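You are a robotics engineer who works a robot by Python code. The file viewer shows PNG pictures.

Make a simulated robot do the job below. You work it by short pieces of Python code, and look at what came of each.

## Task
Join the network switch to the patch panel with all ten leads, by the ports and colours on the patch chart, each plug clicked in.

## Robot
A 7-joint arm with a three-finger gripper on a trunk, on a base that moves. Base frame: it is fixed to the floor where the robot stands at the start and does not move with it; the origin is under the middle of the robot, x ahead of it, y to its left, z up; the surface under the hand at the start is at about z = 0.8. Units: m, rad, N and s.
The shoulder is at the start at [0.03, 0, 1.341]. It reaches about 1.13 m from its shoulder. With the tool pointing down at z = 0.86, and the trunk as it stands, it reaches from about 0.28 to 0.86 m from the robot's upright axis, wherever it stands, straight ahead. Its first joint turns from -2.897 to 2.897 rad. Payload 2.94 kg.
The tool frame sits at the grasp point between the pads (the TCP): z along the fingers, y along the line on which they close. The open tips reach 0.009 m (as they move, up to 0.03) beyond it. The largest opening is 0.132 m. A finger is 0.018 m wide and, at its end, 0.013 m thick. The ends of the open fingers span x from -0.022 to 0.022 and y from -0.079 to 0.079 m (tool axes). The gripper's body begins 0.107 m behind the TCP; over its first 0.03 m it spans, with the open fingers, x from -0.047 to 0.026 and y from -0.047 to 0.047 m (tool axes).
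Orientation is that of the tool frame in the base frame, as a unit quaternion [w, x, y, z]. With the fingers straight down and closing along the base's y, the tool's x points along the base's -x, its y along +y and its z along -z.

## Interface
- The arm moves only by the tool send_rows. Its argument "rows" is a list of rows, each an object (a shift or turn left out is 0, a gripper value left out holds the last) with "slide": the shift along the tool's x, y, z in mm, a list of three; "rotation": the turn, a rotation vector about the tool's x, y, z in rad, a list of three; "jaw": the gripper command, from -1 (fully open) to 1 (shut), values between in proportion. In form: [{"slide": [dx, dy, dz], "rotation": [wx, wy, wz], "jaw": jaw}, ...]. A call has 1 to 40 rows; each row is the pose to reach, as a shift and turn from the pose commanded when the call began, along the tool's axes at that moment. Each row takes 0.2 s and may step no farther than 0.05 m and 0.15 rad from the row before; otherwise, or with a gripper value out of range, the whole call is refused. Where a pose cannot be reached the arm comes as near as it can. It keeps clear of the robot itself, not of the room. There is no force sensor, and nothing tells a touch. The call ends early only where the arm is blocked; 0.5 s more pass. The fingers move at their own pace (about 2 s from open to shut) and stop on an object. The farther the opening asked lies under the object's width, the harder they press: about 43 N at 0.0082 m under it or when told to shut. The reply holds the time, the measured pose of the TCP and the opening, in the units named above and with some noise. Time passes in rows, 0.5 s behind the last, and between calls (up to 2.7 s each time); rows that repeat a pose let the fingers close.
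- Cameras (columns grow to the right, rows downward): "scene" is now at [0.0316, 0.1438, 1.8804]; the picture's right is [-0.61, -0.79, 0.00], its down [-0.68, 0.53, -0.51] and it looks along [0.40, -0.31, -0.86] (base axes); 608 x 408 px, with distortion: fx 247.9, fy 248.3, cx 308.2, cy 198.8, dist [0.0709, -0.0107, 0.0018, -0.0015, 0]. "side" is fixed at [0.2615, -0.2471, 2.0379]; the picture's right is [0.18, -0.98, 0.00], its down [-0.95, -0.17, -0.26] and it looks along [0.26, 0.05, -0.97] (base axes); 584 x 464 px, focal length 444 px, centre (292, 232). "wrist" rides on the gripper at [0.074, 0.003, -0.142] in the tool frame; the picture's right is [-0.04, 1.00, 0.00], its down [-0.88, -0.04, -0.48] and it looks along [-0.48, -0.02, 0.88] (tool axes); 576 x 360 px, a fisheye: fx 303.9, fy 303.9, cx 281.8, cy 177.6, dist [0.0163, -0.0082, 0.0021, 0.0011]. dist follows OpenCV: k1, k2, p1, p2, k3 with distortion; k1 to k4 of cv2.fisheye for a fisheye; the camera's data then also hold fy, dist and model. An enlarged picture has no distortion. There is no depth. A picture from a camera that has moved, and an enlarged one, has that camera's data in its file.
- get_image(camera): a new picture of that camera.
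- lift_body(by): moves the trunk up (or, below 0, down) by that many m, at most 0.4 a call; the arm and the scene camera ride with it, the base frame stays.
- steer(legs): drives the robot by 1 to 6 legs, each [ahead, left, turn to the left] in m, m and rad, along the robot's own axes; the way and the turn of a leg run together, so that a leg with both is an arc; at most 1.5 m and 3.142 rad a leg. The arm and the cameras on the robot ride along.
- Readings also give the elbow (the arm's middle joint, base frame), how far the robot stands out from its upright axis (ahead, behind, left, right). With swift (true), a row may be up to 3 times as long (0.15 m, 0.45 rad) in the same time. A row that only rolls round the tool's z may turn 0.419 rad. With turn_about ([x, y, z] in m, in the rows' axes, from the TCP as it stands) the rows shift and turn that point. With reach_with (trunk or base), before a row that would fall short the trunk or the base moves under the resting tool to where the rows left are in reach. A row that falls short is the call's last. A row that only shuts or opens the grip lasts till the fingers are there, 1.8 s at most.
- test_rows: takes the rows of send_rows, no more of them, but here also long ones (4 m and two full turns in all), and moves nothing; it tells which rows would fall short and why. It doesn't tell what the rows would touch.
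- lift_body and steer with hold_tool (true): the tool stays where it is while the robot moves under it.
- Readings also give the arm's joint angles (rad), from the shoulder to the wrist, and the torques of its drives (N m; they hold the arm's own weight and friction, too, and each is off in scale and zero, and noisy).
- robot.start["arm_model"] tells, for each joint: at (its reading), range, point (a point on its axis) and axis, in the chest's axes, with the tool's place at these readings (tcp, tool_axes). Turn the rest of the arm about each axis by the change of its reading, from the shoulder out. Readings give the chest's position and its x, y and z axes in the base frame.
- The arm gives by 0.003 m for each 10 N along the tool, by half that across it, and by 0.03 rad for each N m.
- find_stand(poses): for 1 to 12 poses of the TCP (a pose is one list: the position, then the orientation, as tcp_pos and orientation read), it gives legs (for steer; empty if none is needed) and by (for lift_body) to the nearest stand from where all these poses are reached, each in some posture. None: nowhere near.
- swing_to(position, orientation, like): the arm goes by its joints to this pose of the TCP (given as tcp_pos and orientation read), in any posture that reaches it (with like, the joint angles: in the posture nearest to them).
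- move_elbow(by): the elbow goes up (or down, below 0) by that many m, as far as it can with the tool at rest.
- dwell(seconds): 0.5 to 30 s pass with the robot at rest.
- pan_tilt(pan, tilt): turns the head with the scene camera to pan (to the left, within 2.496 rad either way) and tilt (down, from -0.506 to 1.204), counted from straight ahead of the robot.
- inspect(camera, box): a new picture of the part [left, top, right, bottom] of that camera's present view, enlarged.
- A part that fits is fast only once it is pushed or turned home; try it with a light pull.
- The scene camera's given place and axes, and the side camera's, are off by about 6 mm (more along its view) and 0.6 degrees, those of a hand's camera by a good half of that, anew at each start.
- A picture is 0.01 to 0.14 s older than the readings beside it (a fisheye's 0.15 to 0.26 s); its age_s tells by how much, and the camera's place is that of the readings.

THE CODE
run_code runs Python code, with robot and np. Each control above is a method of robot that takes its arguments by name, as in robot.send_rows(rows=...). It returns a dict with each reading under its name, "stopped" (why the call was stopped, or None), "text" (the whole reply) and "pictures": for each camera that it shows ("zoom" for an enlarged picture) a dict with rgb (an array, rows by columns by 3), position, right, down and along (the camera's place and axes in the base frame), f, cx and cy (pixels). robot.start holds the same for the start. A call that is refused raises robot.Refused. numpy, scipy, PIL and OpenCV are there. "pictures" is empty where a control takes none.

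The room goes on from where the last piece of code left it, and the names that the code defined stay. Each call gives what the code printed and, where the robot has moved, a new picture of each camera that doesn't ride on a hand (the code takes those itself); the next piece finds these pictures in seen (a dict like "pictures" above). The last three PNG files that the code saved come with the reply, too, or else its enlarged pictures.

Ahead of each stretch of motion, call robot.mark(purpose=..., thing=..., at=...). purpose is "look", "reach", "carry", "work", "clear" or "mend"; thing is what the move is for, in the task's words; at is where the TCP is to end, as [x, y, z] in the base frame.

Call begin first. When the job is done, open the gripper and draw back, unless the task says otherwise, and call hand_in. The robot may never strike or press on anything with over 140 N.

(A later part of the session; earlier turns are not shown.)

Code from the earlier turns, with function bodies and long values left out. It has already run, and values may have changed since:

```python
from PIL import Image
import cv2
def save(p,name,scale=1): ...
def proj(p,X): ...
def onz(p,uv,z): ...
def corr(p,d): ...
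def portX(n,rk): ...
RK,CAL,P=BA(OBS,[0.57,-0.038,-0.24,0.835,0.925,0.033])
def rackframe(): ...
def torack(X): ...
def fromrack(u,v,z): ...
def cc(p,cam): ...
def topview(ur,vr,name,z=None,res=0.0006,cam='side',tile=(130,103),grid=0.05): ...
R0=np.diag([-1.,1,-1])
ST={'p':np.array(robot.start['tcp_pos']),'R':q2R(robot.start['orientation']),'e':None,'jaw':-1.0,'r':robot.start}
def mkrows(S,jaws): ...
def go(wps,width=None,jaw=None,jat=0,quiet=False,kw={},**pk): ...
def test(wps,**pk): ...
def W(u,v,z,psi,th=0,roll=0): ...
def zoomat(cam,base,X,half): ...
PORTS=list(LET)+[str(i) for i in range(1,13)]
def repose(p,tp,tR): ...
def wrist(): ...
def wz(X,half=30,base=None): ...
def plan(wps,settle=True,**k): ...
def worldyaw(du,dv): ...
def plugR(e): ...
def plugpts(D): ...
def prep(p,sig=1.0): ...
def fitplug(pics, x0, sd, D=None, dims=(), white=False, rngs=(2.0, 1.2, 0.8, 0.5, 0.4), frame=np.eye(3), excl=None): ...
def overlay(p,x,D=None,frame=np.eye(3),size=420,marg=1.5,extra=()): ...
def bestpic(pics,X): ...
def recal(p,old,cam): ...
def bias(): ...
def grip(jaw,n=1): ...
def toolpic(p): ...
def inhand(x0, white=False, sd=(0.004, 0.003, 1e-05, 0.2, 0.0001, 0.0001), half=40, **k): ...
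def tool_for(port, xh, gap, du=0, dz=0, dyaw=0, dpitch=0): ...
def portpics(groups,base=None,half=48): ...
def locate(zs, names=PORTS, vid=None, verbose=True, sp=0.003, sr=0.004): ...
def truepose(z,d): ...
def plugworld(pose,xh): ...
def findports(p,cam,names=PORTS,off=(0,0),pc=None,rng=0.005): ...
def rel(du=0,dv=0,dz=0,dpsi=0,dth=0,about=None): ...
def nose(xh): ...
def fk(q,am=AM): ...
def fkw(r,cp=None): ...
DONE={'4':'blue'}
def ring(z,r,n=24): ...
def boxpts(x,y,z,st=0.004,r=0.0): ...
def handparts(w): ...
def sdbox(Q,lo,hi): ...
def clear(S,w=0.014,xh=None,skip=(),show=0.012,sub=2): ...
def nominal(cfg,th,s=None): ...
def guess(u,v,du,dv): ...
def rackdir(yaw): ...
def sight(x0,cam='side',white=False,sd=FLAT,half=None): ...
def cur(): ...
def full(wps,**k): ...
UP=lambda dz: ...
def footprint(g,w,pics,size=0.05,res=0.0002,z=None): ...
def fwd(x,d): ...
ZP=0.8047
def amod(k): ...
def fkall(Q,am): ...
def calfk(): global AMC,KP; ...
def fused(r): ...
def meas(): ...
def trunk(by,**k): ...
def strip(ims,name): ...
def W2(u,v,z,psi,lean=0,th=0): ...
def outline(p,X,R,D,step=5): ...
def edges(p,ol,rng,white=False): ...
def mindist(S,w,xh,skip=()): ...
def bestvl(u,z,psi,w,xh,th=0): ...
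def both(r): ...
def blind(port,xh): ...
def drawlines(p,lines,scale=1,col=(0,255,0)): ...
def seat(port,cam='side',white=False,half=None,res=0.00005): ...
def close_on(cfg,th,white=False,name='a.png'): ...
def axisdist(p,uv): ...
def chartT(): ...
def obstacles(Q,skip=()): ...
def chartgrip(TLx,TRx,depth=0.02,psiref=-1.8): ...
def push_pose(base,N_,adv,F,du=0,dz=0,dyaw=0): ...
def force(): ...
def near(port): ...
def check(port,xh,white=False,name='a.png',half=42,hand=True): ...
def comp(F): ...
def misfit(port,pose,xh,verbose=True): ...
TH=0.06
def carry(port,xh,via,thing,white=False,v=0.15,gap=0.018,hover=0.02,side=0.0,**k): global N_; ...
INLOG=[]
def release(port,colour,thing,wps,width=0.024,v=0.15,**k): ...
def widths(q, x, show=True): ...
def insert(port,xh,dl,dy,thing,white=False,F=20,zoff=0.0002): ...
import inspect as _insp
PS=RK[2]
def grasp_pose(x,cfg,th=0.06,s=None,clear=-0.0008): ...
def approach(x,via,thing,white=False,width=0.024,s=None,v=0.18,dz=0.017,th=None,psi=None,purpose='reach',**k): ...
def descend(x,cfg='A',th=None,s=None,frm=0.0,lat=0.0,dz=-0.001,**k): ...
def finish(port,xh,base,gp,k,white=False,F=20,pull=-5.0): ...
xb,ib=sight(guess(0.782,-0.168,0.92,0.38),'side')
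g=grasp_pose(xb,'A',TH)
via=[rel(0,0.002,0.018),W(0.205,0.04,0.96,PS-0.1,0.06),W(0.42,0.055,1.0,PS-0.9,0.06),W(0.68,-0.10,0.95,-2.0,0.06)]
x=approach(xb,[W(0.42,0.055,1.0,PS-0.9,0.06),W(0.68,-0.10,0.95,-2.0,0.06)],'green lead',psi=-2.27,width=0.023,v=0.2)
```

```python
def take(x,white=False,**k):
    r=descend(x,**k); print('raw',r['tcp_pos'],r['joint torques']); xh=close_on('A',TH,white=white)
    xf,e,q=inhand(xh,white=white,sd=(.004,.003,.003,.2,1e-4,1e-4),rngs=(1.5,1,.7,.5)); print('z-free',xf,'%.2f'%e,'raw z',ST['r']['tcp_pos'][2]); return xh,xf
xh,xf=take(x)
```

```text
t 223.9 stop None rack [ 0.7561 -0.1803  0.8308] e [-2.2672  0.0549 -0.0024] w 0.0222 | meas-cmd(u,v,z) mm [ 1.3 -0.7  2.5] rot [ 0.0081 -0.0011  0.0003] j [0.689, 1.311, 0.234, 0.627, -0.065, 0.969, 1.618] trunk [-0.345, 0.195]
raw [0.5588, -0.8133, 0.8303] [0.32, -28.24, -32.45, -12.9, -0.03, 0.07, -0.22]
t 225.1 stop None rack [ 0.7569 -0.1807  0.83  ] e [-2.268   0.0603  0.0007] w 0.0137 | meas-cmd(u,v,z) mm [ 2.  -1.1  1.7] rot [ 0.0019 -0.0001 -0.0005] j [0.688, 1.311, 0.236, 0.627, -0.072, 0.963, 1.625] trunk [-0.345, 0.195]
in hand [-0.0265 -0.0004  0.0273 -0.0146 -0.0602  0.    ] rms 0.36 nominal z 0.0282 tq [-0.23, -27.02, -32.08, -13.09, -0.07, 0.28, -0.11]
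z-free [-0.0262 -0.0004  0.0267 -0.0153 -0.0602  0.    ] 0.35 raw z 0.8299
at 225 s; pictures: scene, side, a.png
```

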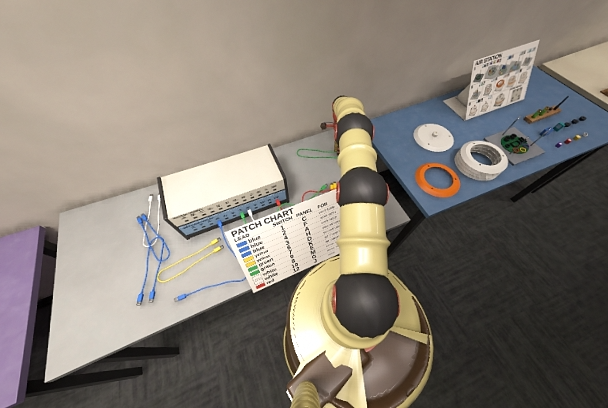

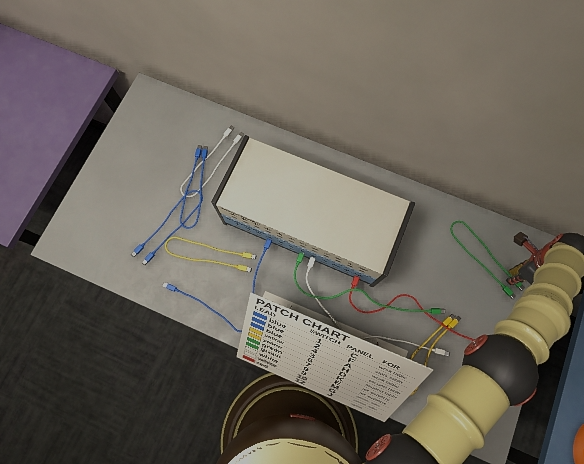

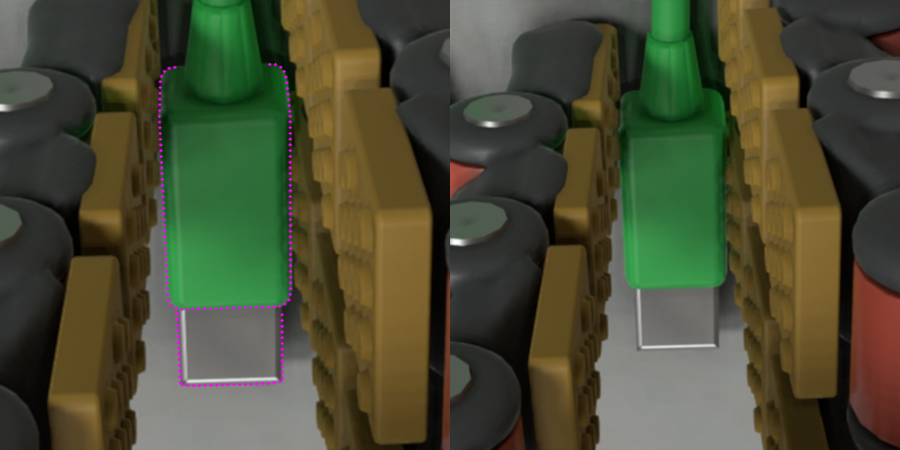

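```python
xh[:3]=(xh[:3]+xf[:3])/2
via=[rel(0,0,0.02),W(0.755,-0.19,0.90,-2.0,0.06),W(0.69,-0.225,1.02,-0.7,0.06),W(0.58,-0.22,1.13,0.7,0.06),W(0.49,-0.16,1.16,1.7,0.06),W(0.475,-0.03,1.06,2.0,0.06),W(0.44,0.065,0.965,1.55,0.06),W(0.35,0.083,0.94,PS+1.3,0.06),W(0.285,0.064,0.925,PS+0.75,0.06)]
PSIREF=PS; g=tool_for('9',xh,0.018); c=clear(full(via+[g+UP(0.02),g],rad=0.02)[2:],xh=xh,show=0.03); test(via+[g+UP(0.02),g])
xh,(dl,dy,ee)=carry('9',xh,via,'green lead',v=0.15)
```

```text
clear: finger-plugs 4.9@1.00, plug-rack 6.0@0.96, cam-chart 8.7@0.91, box-rack 10.5@1.00, plug-plugs 18.4@0.96, finger-rack 22.2@0.96, body-rack 26.1@1.00, finger-table 28.1@0.00, plug-table 28.3@0.00
would fall short: row 15, 16, 17, 18, 19, 20, 21, 22, 23, 24, 25 (row 15: joint 7 at its end (1 is at the shoulder); short by 0.01 m and 1.798 rad; another posture of the arm reaches the last pose; with reach_with the robot looks for a place from which the rows are in reach)
clear: finger-plugs 4.9@1.00, plug-rack 6.0@1.00, cam-chart 6.8@0.91, box-rack 10.4@1.00
t 238.7 stop None rack [0.2553 0.0461 0.88  ] e [-0.2155  0.0636  0.002 ] w 0.0137 | meas-cmd(u,v,z) mm [ 0.3 -0.4  0.1] rot [ 0.0021 -0.004   0.0055] j [-0.031, 0.49, 0.663, 1.672, -0.052, 0.25, 0.3] trunk [-0.345, 0.195]
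ports ['11', '2', '3', '5', '6', 'D', 'E', 'M'] d [ 1.7  0.  -2.5 -2.6  1.6  1.3] | hand [-0.0264 -0.0006  0.027  -0.0292] F 0.0
nose vs 9 (u,v,z) mm [-2.11  7.71  0.16] seat 7.62 yaw -0.009 pitch 0.001 roll 0.002
at 239 s; pictures: scene, side, w.png, a.png
```

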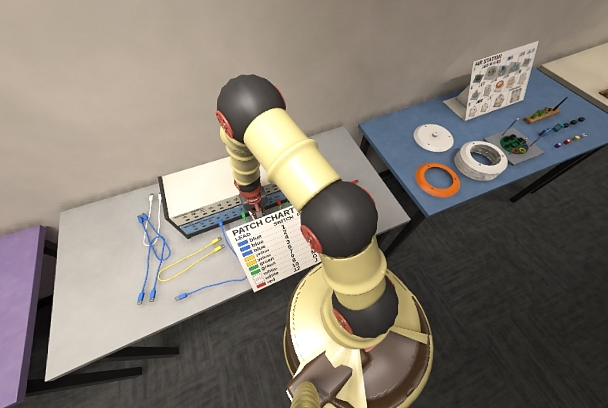

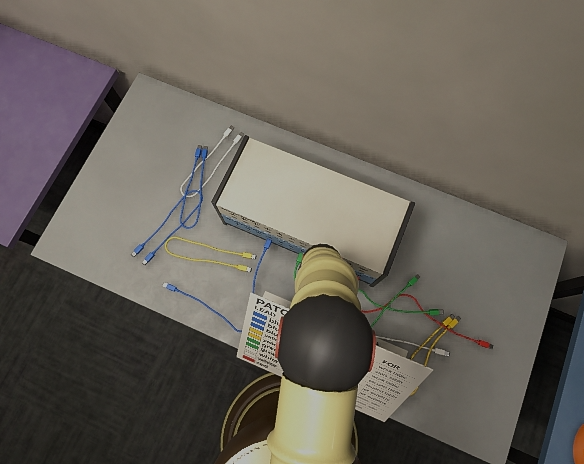

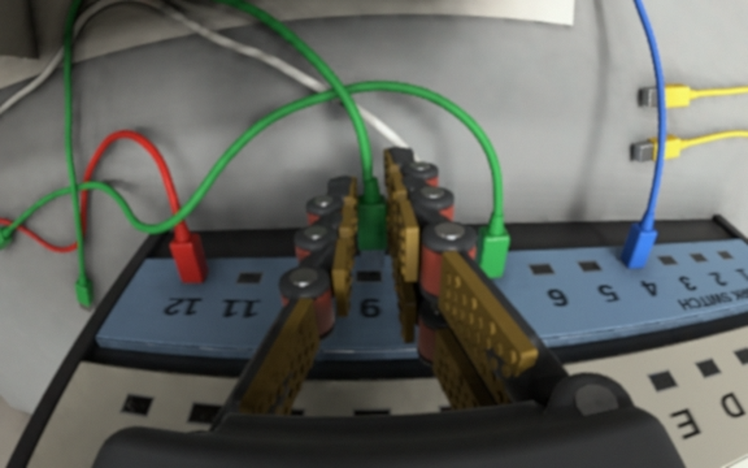

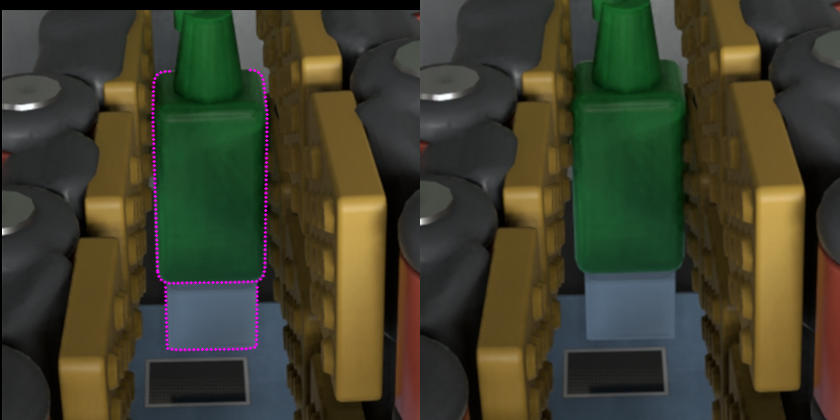

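```python
ok,xh,st=insert('9',xh,dl,dy,'green lead')
```

```text
ports ['11', '2', '3', '5', '6', 'D', 'E', 'M'] d [ 0.2 -0.3  0.2 -1.  -0.   0.2] | hand [-0.0264 -0.0006  0.027  -0.0294] F 0.4
nose vs 9 (u,v,z) mm [ 2.49  2.29 -0.9 ] seat 2.83 yaw -0.009 pitch 0.001 roll 0.002
ports ['11', '2', '3', '5', '6', 'D', 'E', 'L', 'M'] d [-0.3 -0.2 -0.3 -1.6  0.8 -1.4] | hand [-0.0263 -0.0006  0.027  -0.0294] F 0.3
nose vs 9 (u,v,z) mm [ 0.25  1.24 -0.51] seat 1.55 yaw -0.000 pitch -0.000 roll -0.000
ports ['11', '2', '3', '5', '6', 'D', 'E', 'F', 'L', 'M'] d [-0.7 -0.3 -0.9  0.3 -1.1 -0.2] | hand [-0.0266 -0.0008  0.027  -0.0387] F 4.9
nose vs 9 (u,v,z) mm [ 0.35 -4.99  0.78] seat -5.46 yaw -0.008 pitch -0.003 roll 0.001
ports ['11', '2', '3', '5', '6', 'D', 'E', 'F', 'L', 'M'] d [ 1.7  0.6 -0.3 -2.8  2.4  0.6] | hand [-0.0266 -0.0008  0.027  -0.0401] F 18.3
nose vs 9 (u,v,z) mm [  0.05 -11.25   0.47] seat -11.53 yaw -0.007 pitch -0.001 roll 0.000
ports ['11', '2', '3', '5', '6', 'D', 'E', 'F', 'L', 'M'] d [ 1.1  0.7 -1.  -6.7  1.5 -1.8] | hand [-0.0266 -0.0008  0.027  -0.0385] F -0.1
nose vs 9 (u,v,z) mm [  0.   -11.28   0.31] seat -11.47 yaw -0.005 pitch -0.012 roll -0.001
HELD
at 245 s; pictures: scene, side, a.png, b.png
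```

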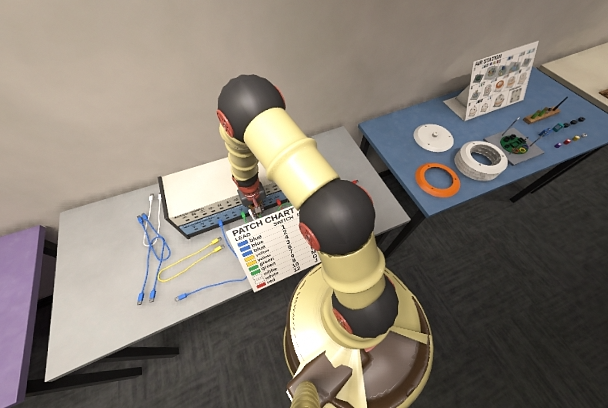

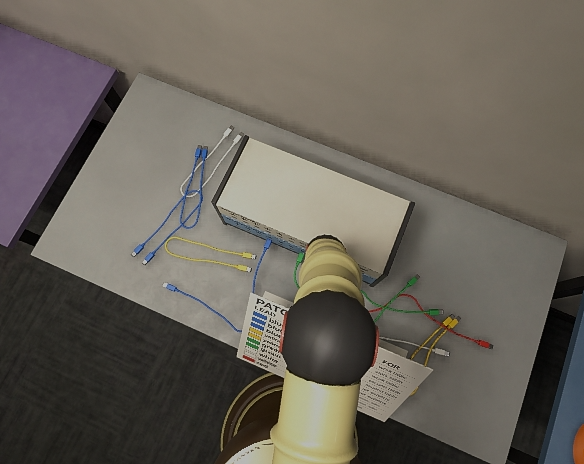

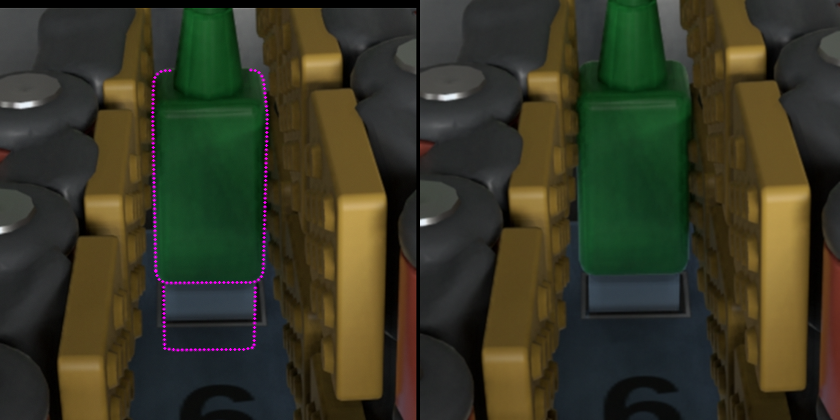

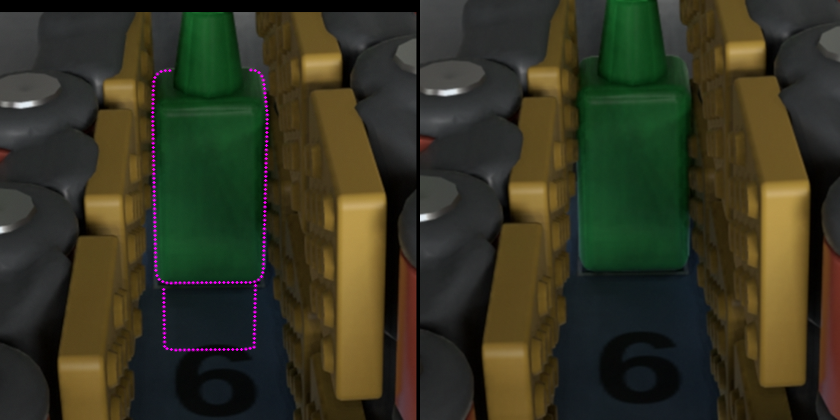

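```python
def pullmore(port,xh,st,white=False,pull=-5.0):
    base,gp,k,d=st; N_=nose(xh); F=force(); s0=(d[1]-0.6*d[2])*1e3
    go([push_pose(base,N_,gp+0.0117,pull-(F+3.5),**k)],v=0.04,quiet=True)
    xh,(d3,_,_)=check(port,xh,white,name='b.png'); s3=(d3[1]-0.6*d3[2])*1e3
    ok=s3<-11.0 and s3-s0<0.45; print('HELD' if ok else 'MOVED'); return ok,xh,(base,gp,k,d3)
ok,xh,st=pullmore('9',xh,st)
xa,ia=sight(guess(0.062,0.055,0.99,-0.13),'side'); xb,ib=sight(guess(0.064,0.093,0.99,-0.13),'side'); strip([ia,ib],'a.png')
```

```text
ports ['11', '2', '3', '5', '6', 'E', 'F', 'L', 'M'] d [ 0.4 -0.4 -0.3 -3.3  1.6  0.9] | hand [-0.0266 -0.0008  0.027  -0.0375] F -5.3
nose vs 9 (u,v,z) mm [ -0.04 -11.11   0.5 ] seat -11.41 yaw -0.004 pitch -0.009 roll 0.002
HELD
side plug [0.061  0.0543 0.8047] dir [ 0.9801 -0.1987] ang [-1.6063  0.      0.    ] rms 0.38
side plug [0.064  0.0927 0.8047] dir [ 0.9871 -0.1599] ang [-1.6458  0.      0.    ] rms 0.36
at 245 s; pictures: scene, side, b.png, a.png
```

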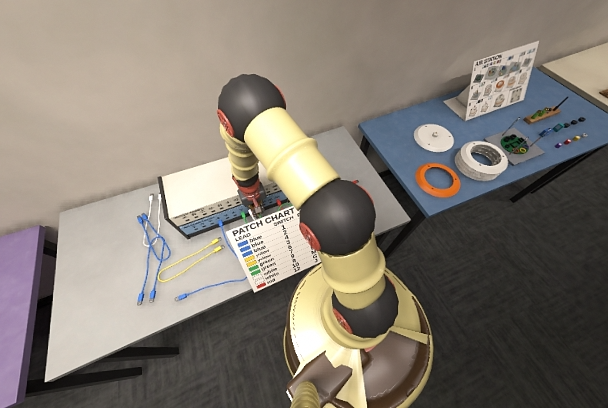

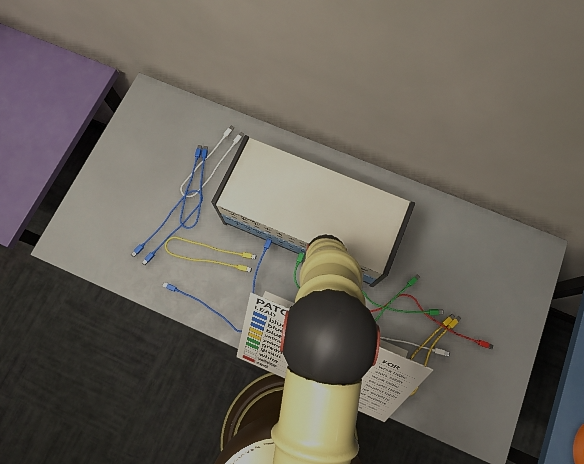

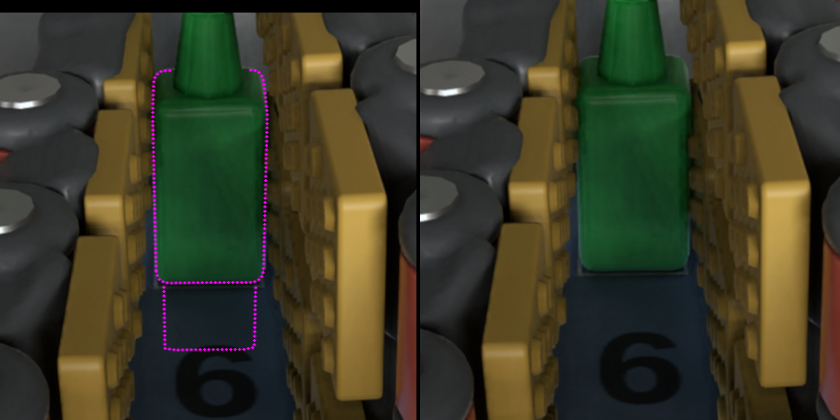

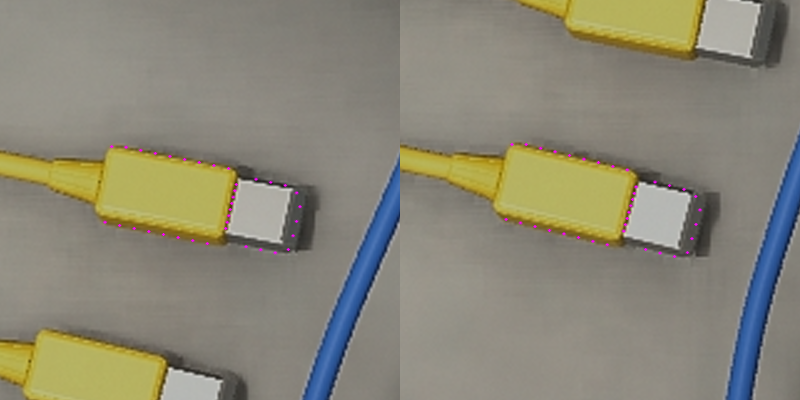

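```python
def test(wps,**pk):
    S=plan(wps,**pk); idx=np.unique(np.linspace(0,len(S)-1,min(len(S),30)).astype(int)); S=S[idx]
    ok=np.abs(S[:,3]-ST['e'][0])<3.05
    if not ok.all(): print('(rows beyond half a turn left out)')
    S=S[ok]; r=robot.test_rows(rows=mkrows(S,[ST['jaw']]*len(S))); print(r['text']); return r['text'].startswith('every')
g=grasp_pose(xb,'A',TH); print(torack(g[:3]),g[3:])
via=[W(0.14,0.062,0.97,PS-0.7,0.06),W(0.055,0.09,0.93,-1.55,0.06)]
assert test([rel(0,0.002,0.018),W(0.25,0.04,0.95,PS-0.05,0.06)]+via+[g+UP(0.05),g,W(-0.06,0.14,1.15,-1.6,0.06),W(-0.075,0.145,1.33,-1.6,0.06)])
r=release('9','green','green lead',[W(0.25,0.04,0.95,PS-0.05,0.06)],width=0.024)
x=approach(xb,via,'yellow lead',psi=-1.65,width=0.024,v=0.2)
xz,im=sight(x,'wrist',sd=[.004,.004,.004,.2,1e-4,1e-4]); print(ST['r']['tcp_pos'],meas()[0])
Image.fromarray(seat('9','side')).save('b.png')
```

```text
[0.0373 0.097  0.8298] [-1.6458  0.06    0.    ]
every row is in reach
clear: finger-plugs 0.8@0.00, finger-rack 10.1@0.00
t 246.3 stop None rack [0.2573 0.0329 0.8832] e [-0.203   0.0534  0.0009] w 0.0194 | meas-cmd(u,v,z) mm [1.9 0.6 1.1] rot [ 0.0009 -0.0045 -0.0003] j [-0.021, 0.511, 0.644, 1.639, -0.035, 0.291, 0.262] trunk [-0.345, 0.195]
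t 247.6 stop None rack [0.2509 0.0396 0.9504] e [-0.2851  0.0602 -0.0015] w 0.0239 | meas-cmd(u,v,z) mm [ 0.9 -0.4  0.4] rot [-0.0015  0.0002  0.0004] j [-0.04, 0.374, 0.611, 1.721, -0.052, 0.375, 0.377] trunk [-0.345, 0.195]
clear: 
t 251.1 stop None rack [0.0362 0.0985 0.8458] e [-1.6433  0.0601 -0.0003] w 0.0239 | meas-cmd(u,v,z) mm [-0.1  1.1 -0.5] rot [-0.0001  0.0003  0.0025] j [-0.456, 0.658, 0.644, 1.417, -0.117, 0.449, 2.21] trunk [-0.345, 0.195]
wrist plug [0.0605 0.0938 0.8047] dir [ 0.985  -0.1724] ang [-1.633 -0.     0.   ] rms 0.43
wrist plug [0.0622 0.0935 0.802 ] dir [ 0.9852 -0.1716] ang [-1.6338 -0.     -0.    ] rms 0.29
[0.4559, -0.0487, 0.8462] [ 0.4556 -0.0479  0.8458]
9 side plug front (u,v) mm [-0.31  0.39] rms 0.13
at 251 s; pictures: scene, side, a.png, b.png
```

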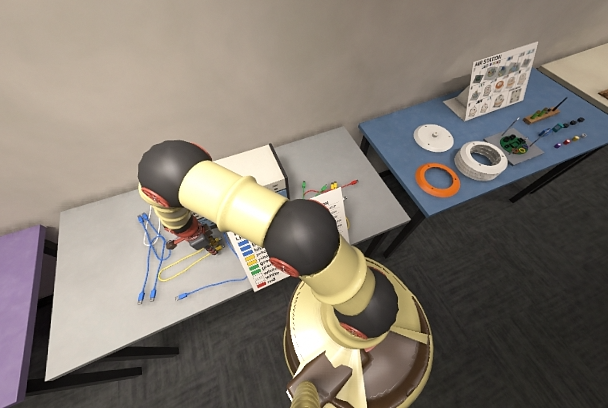

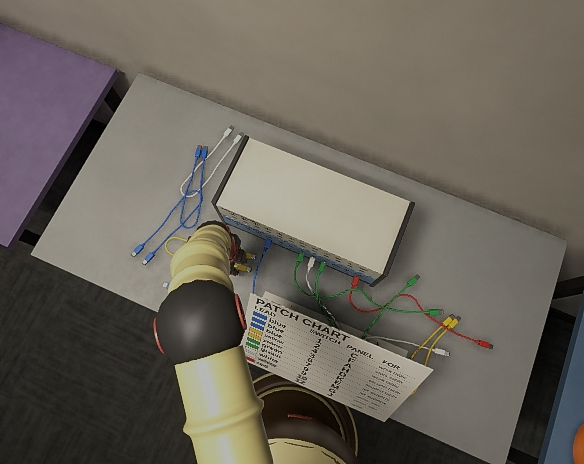

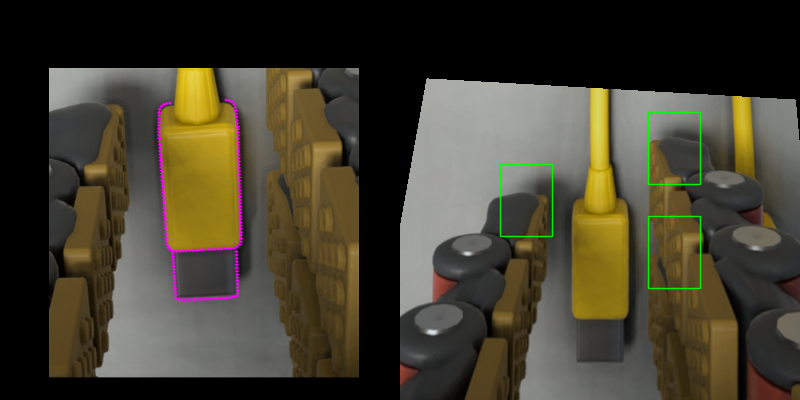

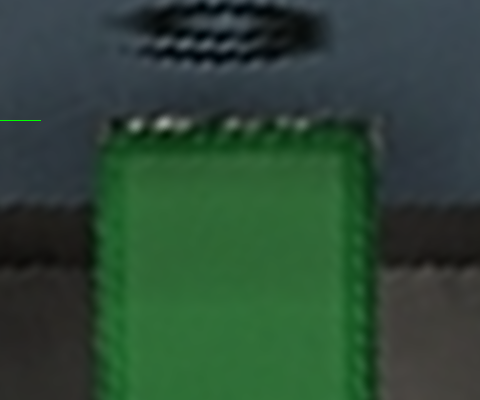

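```python
x[:2]=xz[:2]
xh,xf=take(x,dz=-0.0022)
```

```text
t 252.2 stop None rack [0.0349 0.0973 0.8304] e [-1.6332  0.0592  0.0036] w 0.0239 | meas-cmd(u,v,z) mm [-0.9  0.2  2.3] rot [ 0.0005 -0.0035  0.001 ] j [-0.456, 0.691, 0.648, 1.395, -0.122, 0.431, 2.204] trunk [-0.345, 0.195]
raw [0.4574, -0.0472, 0.8313] [0.97, -21.07, -25.37, -7.13, 0.0, 0.17, -0.25]
t 253.4 stop None rack [0.0364 0.0978 0.8287] e [-1.6329  0.0598 -0.0004] w 0.0141 | meas-cmd(u,v,z) mm [0.6 0.7 0.6] rot [0.0002 0.0005 0.0013] j [-0.454, 0.693, 0.648, 1.395, -0.122, 0.433, 2.204] trunk [-0.345, 0.195]
in hand [-0.0255 -0.0003  0.0264 -0.0086 -0.0599  0.    ] rms 0.27 nominal z 0.0282 tq [-0.58, -21.42, -27.6, -7.63, 0.07, -0.2, -0.25]
z-free [-0.0256 -0.0003  0.0267 -0.0089 -0.0599  0.    ] 0.29 raw z 0.8293
at 253 s; pictures: scene, side, a.png
```

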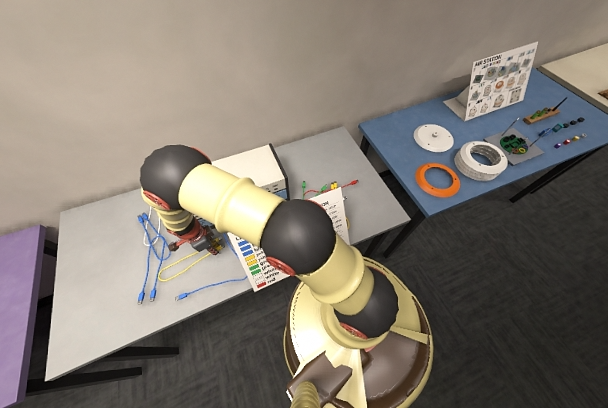

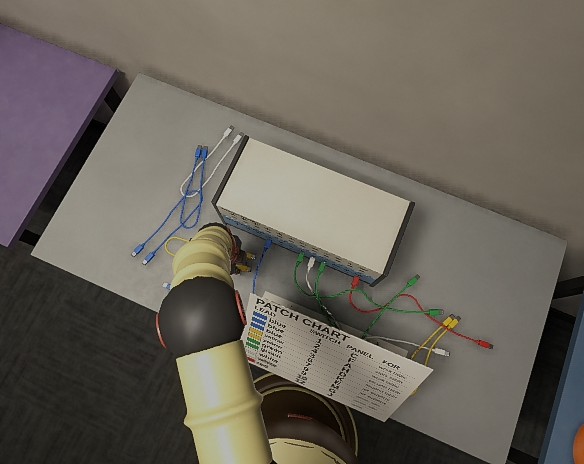

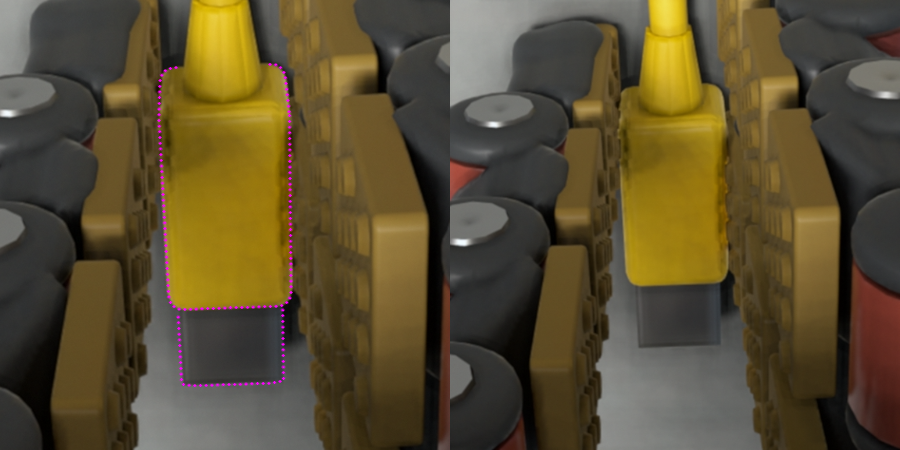

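```python
xh[:3]=(xh[:3]+xf[:3])/2
PSIREF=PS; gH=tool_for('H',xh,0.018); print(torack(gH[:3]),gH[3:]); c=clear(tool_for('H',xh,0.0003),show=0.03)
robot.mark(purpose='carry',thing='yellow lead',at=[float(v) for v in gH[:3]])
wps=[rel(-0.003,0,0.025),W(0.015,0.105,0.95,-1.63,0.06),W(-0.02,0.12,1.15,-1.6,0.06),W(-0.045,0.135,1.28,-1.58,0.06),W(-0.075,0.145,1.315,-1.56,0.06)]
c=clear(full(wps)[1:],xh=xh)
r=go(wps,v=0.16,ramp=0.8)
save(wrist(),'w.png',1.3)
_=topview((-0.3,0.2),(-0.05,0.32),'t.png',res=0.0007,cam='scene')
```

```text
[0.224  0.0451 0.9665] [-0.227   0.0599 -0.0005]
clear: finger-rack 3.7@0.00
clear: finger-table 5.3@0.00, plug-table 5.8@0.00
t 258.6 stop None rack [-0.0735  0.1448  1.3162] e [-1.5629  0.0598 -0.0002] w 0.0141 | meas-cmd(u,v,z) mm [ 1.5 -0.2  1.2] rot [ 0.0002  0.0002 -0.0029] j [-0.641, 0.26, 0.267, 1.34, -0.049, 1.304, 2.22] trunk [-0.345, 0.195]
at 262 s; pictures: scene, side, w.png, t.png
```

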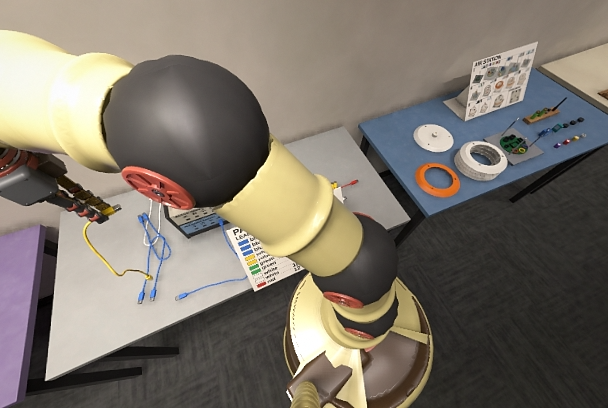

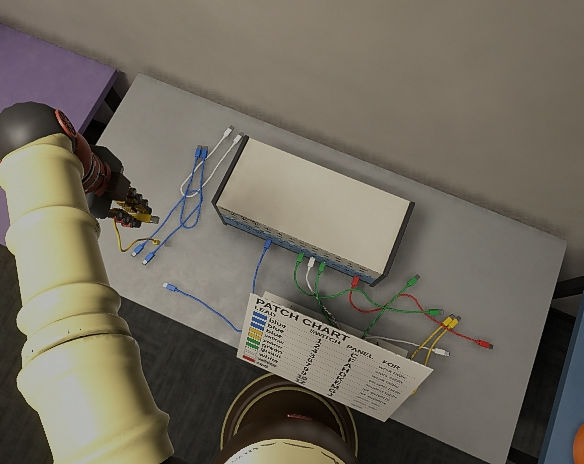

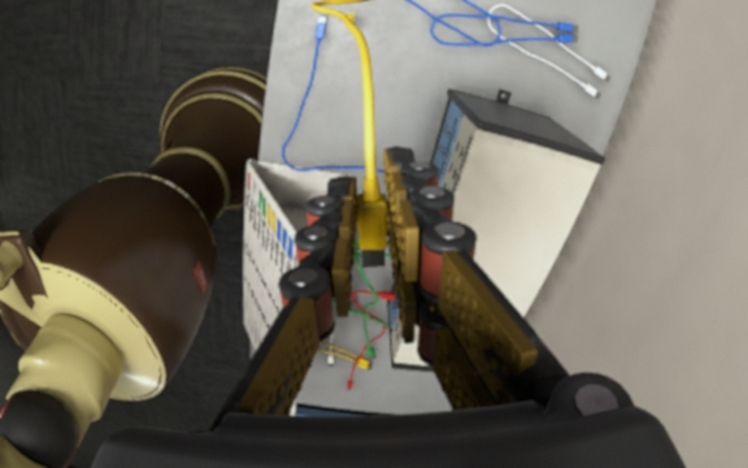

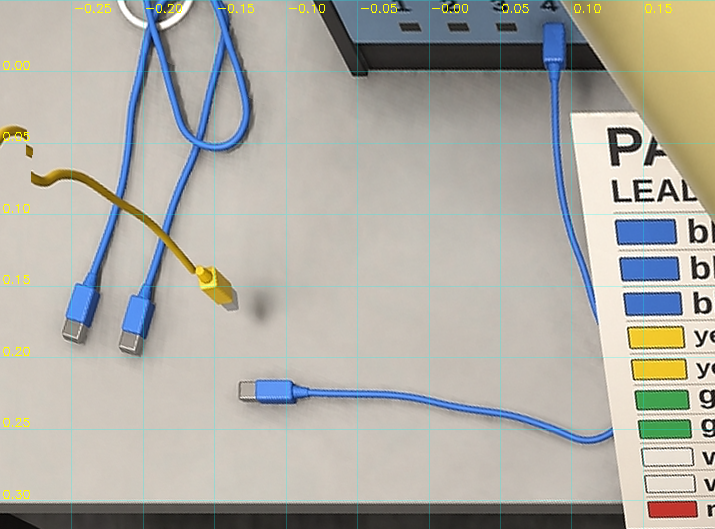

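```python
def hang(X0,name='a.png'):
    ims=[];P=[]
    for cam in('side','scene'):
        p=cc(zoomat(cam,robot.get_image(camera=cam)['pictures'][cam],[X0],25),cam); P.append(p); ims.append(cv2.resize(p['rgb'].astype(np.uint8),(500,500)))
    strip(ims,name); return P
P=hang(fromrack(-0.12,0.16,0.85))
for p in P: print(p['rgb'].shape, torack(p['position']), np.round([p['right']@rackframe()[2],-p['right']@rackframe()[1]],2))
```

```text
(464, 584, 3) [0.2711 0.2435 2.0406] [ 0.92 -0.4 ]
(410, 608, 3) [0.2439 0.5737 1.8116] [0.92 0.4 ]
at 266 s; pictures: a.png
```

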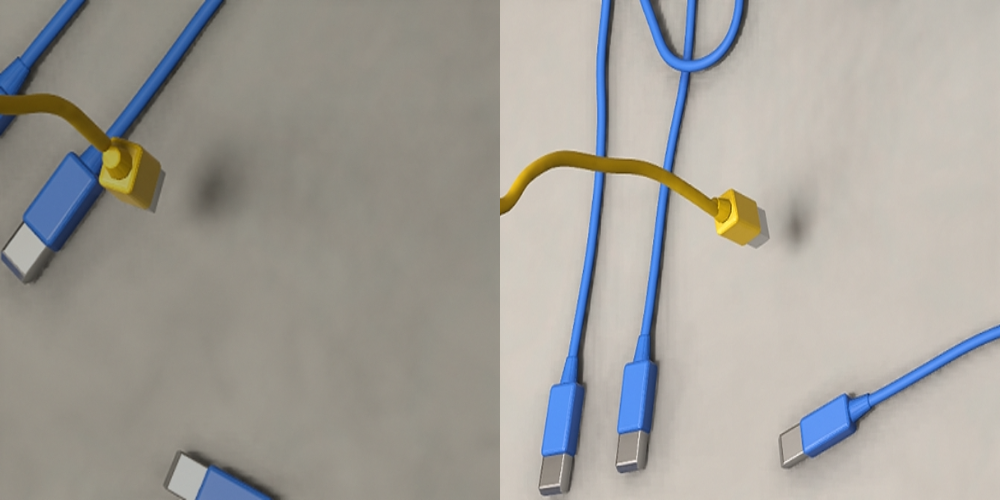

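```python
via=[W(-0.072,0.143,1.28,-1.55,0.06),W(0.005,0.125,1.205,-1.5,0.06),W(0.10,0.095,1.115,-1.4,0.06),W(0.175,0.072,1.045,PS-0.8,0.06),W(0.215,0.055,1.005,PS-0.25,0.06)]
PSIREF=PS; c=clear(full(via+[gH+UP(0.02),gH],rad=0.02)[2:],xh=xh,show=0.03); assert test(via+[gH+UP(0.02),gH])
xh,(dl,dy,ee)=carry('H',xh,via,'yellow lead',v=0.13,hover=0.015)
```

```text
clear: plug-rack 6.0@0.89, finger-rack 21.4@0.89
every row is in reach
clear: plug-rack 6.0@1.00
t 275.7 stop None rack [0.2241 0.0447 0.966 ] e [-0.2287  0.0615  0.0055] w 0.0141 | meas-cmd(u,v,z) mm [ 0.9 -0.5  0.9] rot [ 0.0055 -0.003  -0.0018] j [-0.089, 0.318, 0.656, 1.691, -0.035, 0.412, 0.354] trunk [-0.345, 0.195]
ports ['10', '11', '2', '3', '5', 'D', 'E', 'F', 'K', 'L', 'M'] d [-0.7 -1.1 -1.1  0.1  0.1  0.3] | hand [-0.0255 -0.0006  0.0266 -0.0282] F 0.1
nose vs H (u,v,z) mm [ 1.31  7.11 -0.13] seat 7.19 yaw -0.021 pitch 0.002 roll 0.007
at 276 s; pictures: scene, side, w.png, a.png
```

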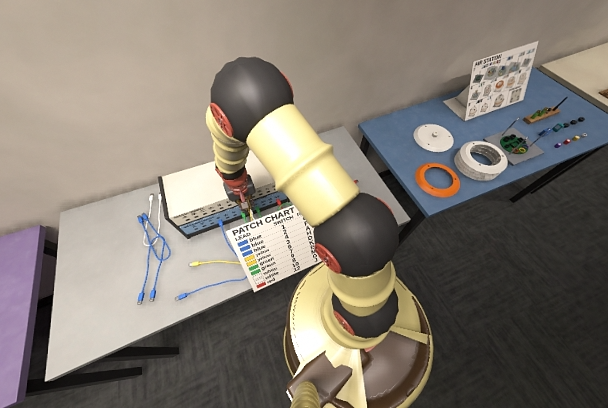

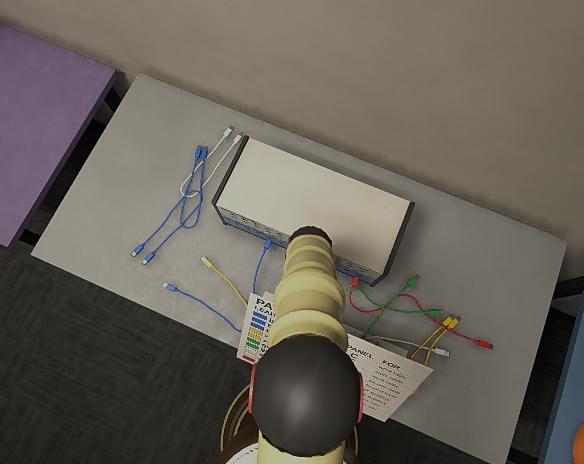

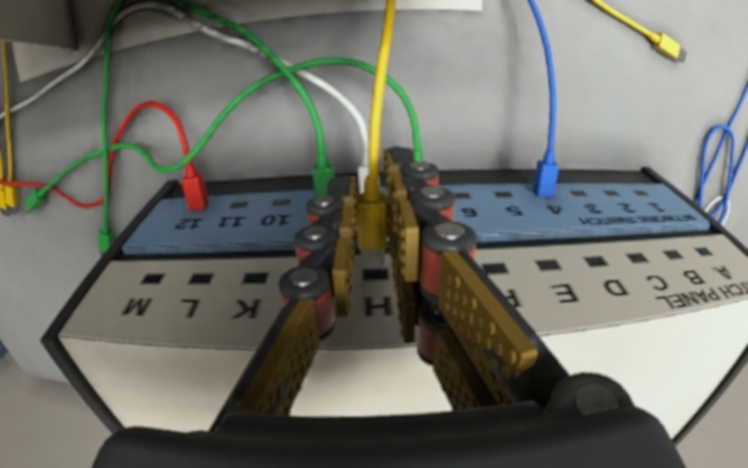

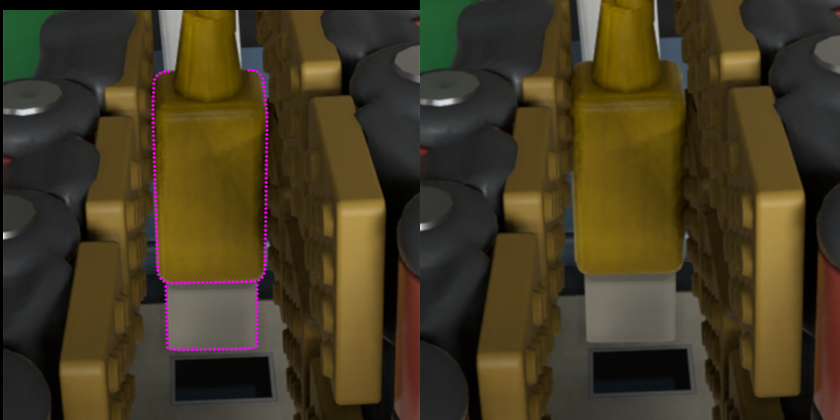

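```python
LASTD=[np.array([-0.0007,-0.0011,-0.0011,0,0,0])]
def check(port,xh,white=False,name='a.png',half=42,hand=True):
    base=wrist(); gs=[]
    for g_ in near(port):
        uv=proj(cc(base,'wrist'),portX(g_[0],RK))[0]
        if 8<uv[0]<568 and 8<uv[1]<325: gs.append(g_)
    zs=portpics(gs,base,half=40); d,obs=locate(zs,[k for k in PORTS if k not in DONE and k!=port],verbose=False); x=xh; LASTD[0]=d
    if hand:
        x,e,q=inhand(xh,half=half,white=white)
        if name: strip([overlay(q,x,frame=R0,size=420,marg=1.5),cv2.resize(q['rgb'].astype(np.uint8),(420,420))],name)
    print('ports',''.join(k+' ' for k in sorted({k for _,k,_ in obs})),'d',np.round(d*1e3,1),'| hand',x[:4],'F %.1f'%force(),'w',ST['r']['grip_width']); 
    return x,misfit(port,truepose(zs[0],d),x)
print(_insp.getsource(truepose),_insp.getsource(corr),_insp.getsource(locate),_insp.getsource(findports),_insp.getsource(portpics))
```

```text
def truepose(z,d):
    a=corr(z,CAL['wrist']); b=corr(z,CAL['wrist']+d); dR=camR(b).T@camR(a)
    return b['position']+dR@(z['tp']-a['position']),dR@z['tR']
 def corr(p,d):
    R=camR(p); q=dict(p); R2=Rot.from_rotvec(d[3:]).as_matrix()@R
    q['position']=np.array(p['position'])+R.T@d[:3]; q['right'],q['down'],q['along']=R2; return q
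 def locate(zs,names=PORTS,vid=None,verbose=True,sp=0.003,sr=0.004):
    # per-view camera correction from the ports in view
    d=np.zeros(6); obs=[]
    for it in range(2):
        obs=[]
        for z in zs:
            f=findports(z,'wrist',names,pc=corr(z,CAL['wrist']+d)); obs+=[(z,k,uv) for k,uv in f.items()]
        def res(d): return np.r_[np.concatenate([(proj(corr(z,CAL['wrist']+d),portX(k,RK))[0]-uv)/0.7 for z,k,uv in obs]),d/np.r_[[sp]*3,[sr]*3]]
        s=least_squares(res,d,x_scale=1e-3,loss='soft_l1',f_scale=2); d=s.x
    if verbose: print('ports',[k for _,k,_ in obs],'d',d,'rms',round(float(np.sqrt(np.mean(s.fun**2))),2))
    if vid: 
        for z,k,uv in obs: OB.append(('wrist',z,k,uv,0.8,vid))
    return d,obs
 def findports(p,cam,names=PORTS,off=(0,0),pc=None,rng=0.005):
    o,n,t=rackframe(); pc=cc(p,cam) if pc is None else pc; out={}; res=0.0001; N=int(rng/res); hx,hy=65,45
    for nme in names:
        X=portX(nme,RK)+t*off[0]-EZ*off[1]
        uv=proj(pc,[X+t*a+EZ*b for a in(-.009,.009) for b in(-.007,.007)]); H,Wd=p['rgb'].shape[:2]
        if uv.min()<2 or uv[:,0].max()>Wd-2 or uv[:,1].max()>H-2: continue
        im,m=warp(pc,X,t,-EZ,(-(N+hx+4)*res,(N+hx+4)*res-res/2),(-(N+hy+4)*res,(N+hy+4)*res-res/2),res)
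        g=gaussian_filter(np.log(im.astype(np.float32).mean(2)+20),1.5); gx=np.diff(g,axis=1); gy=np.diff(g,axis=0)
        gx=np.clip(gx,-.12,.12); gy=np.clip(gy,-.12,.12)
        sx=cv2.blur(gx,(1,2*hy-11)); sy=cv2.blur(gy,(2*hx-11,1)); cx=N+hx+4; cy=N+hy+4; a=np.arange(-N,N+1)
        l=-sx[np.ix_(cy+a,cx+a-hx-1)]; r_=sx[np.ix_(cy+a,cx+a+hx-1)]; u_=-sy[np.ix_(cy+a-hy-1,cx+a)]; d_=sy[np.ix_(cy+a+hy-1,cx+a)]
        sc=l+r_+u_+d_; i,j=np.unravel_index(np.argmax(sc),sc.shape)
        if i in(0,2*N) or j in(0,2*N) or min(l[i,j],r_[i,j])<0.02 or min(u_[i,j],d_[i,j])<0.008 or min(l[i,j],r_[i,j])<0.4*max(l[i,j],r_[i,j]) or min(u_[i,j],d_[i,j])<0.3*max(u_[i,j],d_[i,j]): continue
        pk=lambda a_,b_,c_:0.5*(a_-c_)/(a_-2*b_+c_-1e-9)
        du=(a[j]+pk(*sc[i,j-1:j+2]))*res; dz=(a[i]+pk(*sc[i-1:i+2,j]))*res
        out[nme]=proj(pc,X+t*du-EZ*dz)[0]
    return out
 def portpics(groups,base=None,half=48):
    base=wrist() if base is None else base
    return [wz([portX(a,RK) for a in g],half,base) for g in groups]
at 276 s; pictures: none, as the robot has not moved
```

```python
xh,(dl,dy,ee)=check('H',xh)
```

```text
ports 10 11 2 3 5 D E F K L M  d [-0.7 -1.1 -1.1  0.1  0.1  0.3] | hand [-0.0255 -0.0006  0.0266 -0.0275] F 0.1 w 0.0141
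nose vs H (u,v,z) mm [ 1.33  7.11 -0.13] seat 7.18 yaw -0.021 pitch 0.002 roll 0.007
at 276 s; pictures: a.png
```

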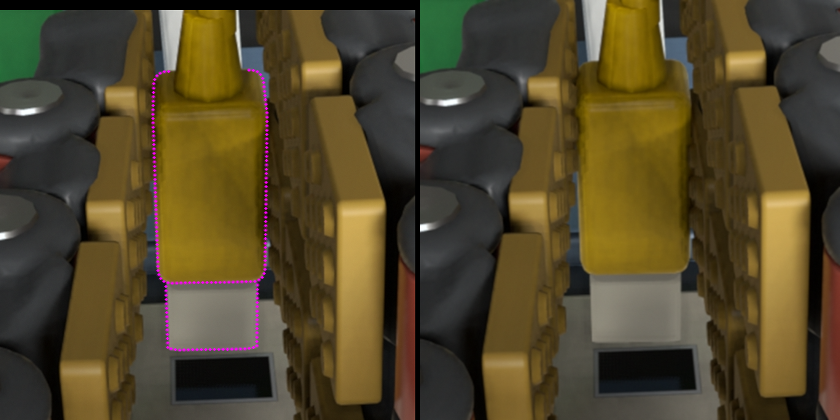

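```python
def finish(port,xh,base,gp,k,white=False,F=20,pull=-6.0):
    N_=nose(xh)
    go([push_pose(base,N_,gp+0.0075,7,**k),push_pose(base,N_,gp+0.0117,8,**k),push_pose(base,N_,gp+0.0117,F,**k)],v=0.03,rad=0.001,quiet=True)
    xh,(d2,_,_)=check(port,xh,white,name='b.png'); seat_=(d2[1]-0.6*d2[2])*1e3; INLOG.append((port,d2.copy(),seat_))
    if seat_>-11.1: print('NOT HOME'); return False,xh,(base,gp,k,d2)
    pull=F-(force()+3.3)/0.85; pull=float(np.clip(pull,-8,-3)); ST['pull']=pull
    go([push_pose(base,N_,gp+0.0117,pull,**k)],v=0.04,quiet=True)
    xh,(d3,_,_)=check(port,xh,white,name='b.png'); s3=(d3[1]-0.6*d3[2])*1e3
    ok=s3<-11.0 and s3-seat_<0.45; print('HELD' if ok else 'MOVED','pull',round(pull,1)); return ok,xh,(base,gp,k,d3)
def insert(port,xh,dl,dy,thing,white=False,F=20,zoff=0.0002):
    zo=zoff; N_=nose(xh)
    robot.mark(purpose='work',thing=thing,at=[float(v) for v in rel(-dl[0],-dl[1]-0.0117,-dl[2])[:3]])
    for it in range(3):
        lim=0.0007 if it==0 else 0.0012
        if it and abs(dl[0])<lim and abs(dl[2]-zo)<lim and abs(dy)<0.02: break
        cu=dl[0]+(0.7*np.clip(LASTD[0][0],-0.002,0.002) if it==0 else 0)
        go([rel(-cu,-(dl[1]-0.002),zo-dl[2],-dy,about=N_)],v=0.03,quiet=True)
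        xh,(dl,dy,ee)=check(port,xh,white,name='a.png')
    base=cur(); gp=dl[1]; k=dict(du=-dl[0]*0.8,dz=(zo-dl[2])*0.8,dyaw=-dy)
    go([push_pose(base,N_,max(gp-0.001,0.0003),0,**k),push_pose(base,N_,gp+0.0025,0.5,**k),push_pose(base,N_,gp+0.0052,3.5,**k)],v=0.025,rad=0.001,quiet=True)
    xh,(d1,_,_)=check(port,xh,white,name='a.png'); s1=(d1[1]-0.6*d1[2])*1e3
    if s1>-2.7 or d1[1]>-0.0022: print('NOT ENTERED'); return False,xh,(base,gp,k,d1)
    return finish(port,xh,base,gp,k,white,F)
ok,xh,st=insert('H',xh,dl,dy,'yellow lead')
```

```text
ports 10 11 2 3 5 D E F K L M  d [ 0.6 -1.  -0.5 -1.6  2.4 -5.3] | hand [-0.0255 -0.0006  0.0266 -0.0276] F 0.4 w 0.0141
nose vs H (u,v,z) mm [-0.44  2.31  0.64] seat 1.92 yaw -0.004 pitch -0.001 roll 0.005
ports 10 11 2 3 5 6 D E F K L M  d [ 1.  -1.5 -2.  -5.9  2.7 -0.4] | hand [-0.0258 -0.0008  0.0266 -0.0378] F 5.8 w 0.0141
nose vs H (u,v,z) mm [-0.11 -3.34  0.44] seat -3.61 yaw -0.002 pitch -0.004 roll 0.002
ports 10 11 2 3 5 6 D E F K L M  d [ 0.3  0.5 -0.4 -6.  -1.2  7. ] | hand [-0.0259 -0.0009  0.0266 -0.0431] F 20.2 w 0.0141
nose vs H (u,v,z) mm [  0.47 -11.28  -0.04] seat -11.26 yaw -0.006 pitch -0.002 roll -0.003
ports 10 11 2 3 5 6 D E F K L M  d [ 0.4  0.6 -0.6 -4.5  2.1  0.6] | hand [-0.0259 -0.0009  0.0266 -0.042 ] F -2.0 w 0.0141
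nose vs H (u,v,z) mm [  0.5  -11.21  -0.06] seat -11.17 yaw -0.013 pitch -0.010 roll -0.002
HELD pull -7.6
at 280 s; pictures: scene, side, a.png, b.png
```

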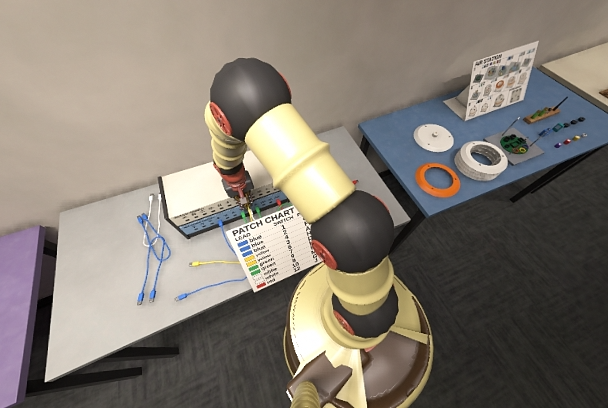

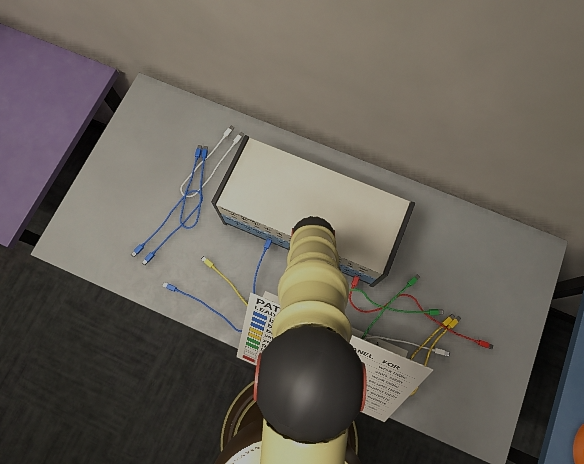

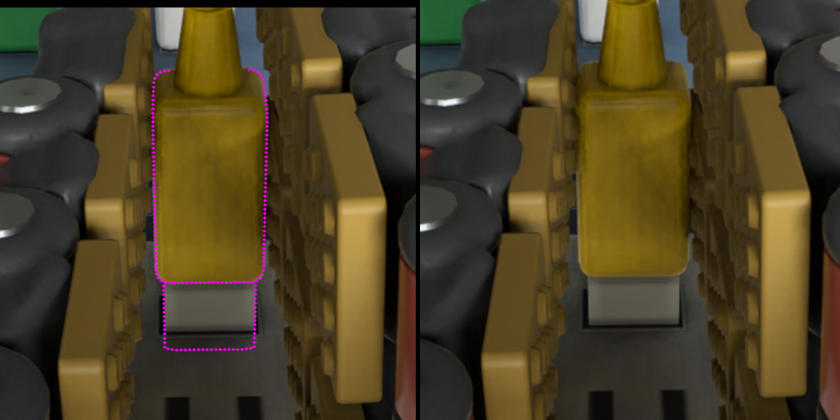

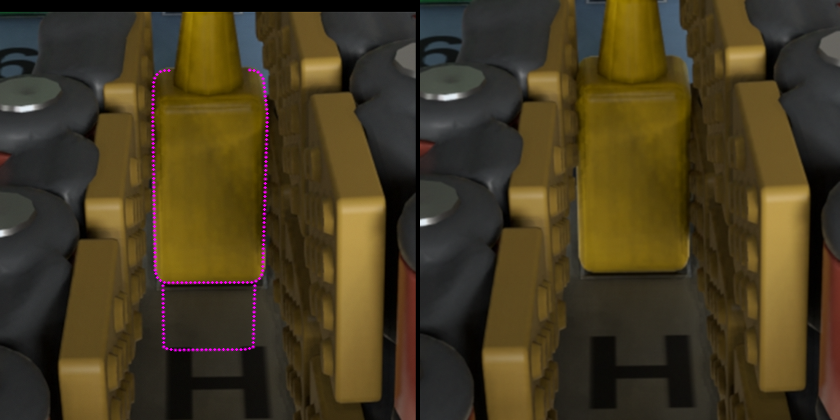

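```python
_=topview((-0.3,0.2),(-0.05,0.32),'t.png',res=0.0007)
def ontable(px,py,cam='side'):
    p=cc(robot.get_image(camera=cam)['pictures'][cam],cam); return torack(onz(p,[px,py],ZP))
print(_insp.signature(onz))
xa,ia=sight(guess(-0.062,0.128,-0.93,-0.35),'side'); strip([ia],'a.png')
```

```text
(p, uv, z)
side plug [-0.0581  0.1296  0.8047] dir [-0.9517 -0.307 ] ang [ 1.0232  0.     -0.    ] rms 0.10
at 280 s; pictures: t.png, a.png
```

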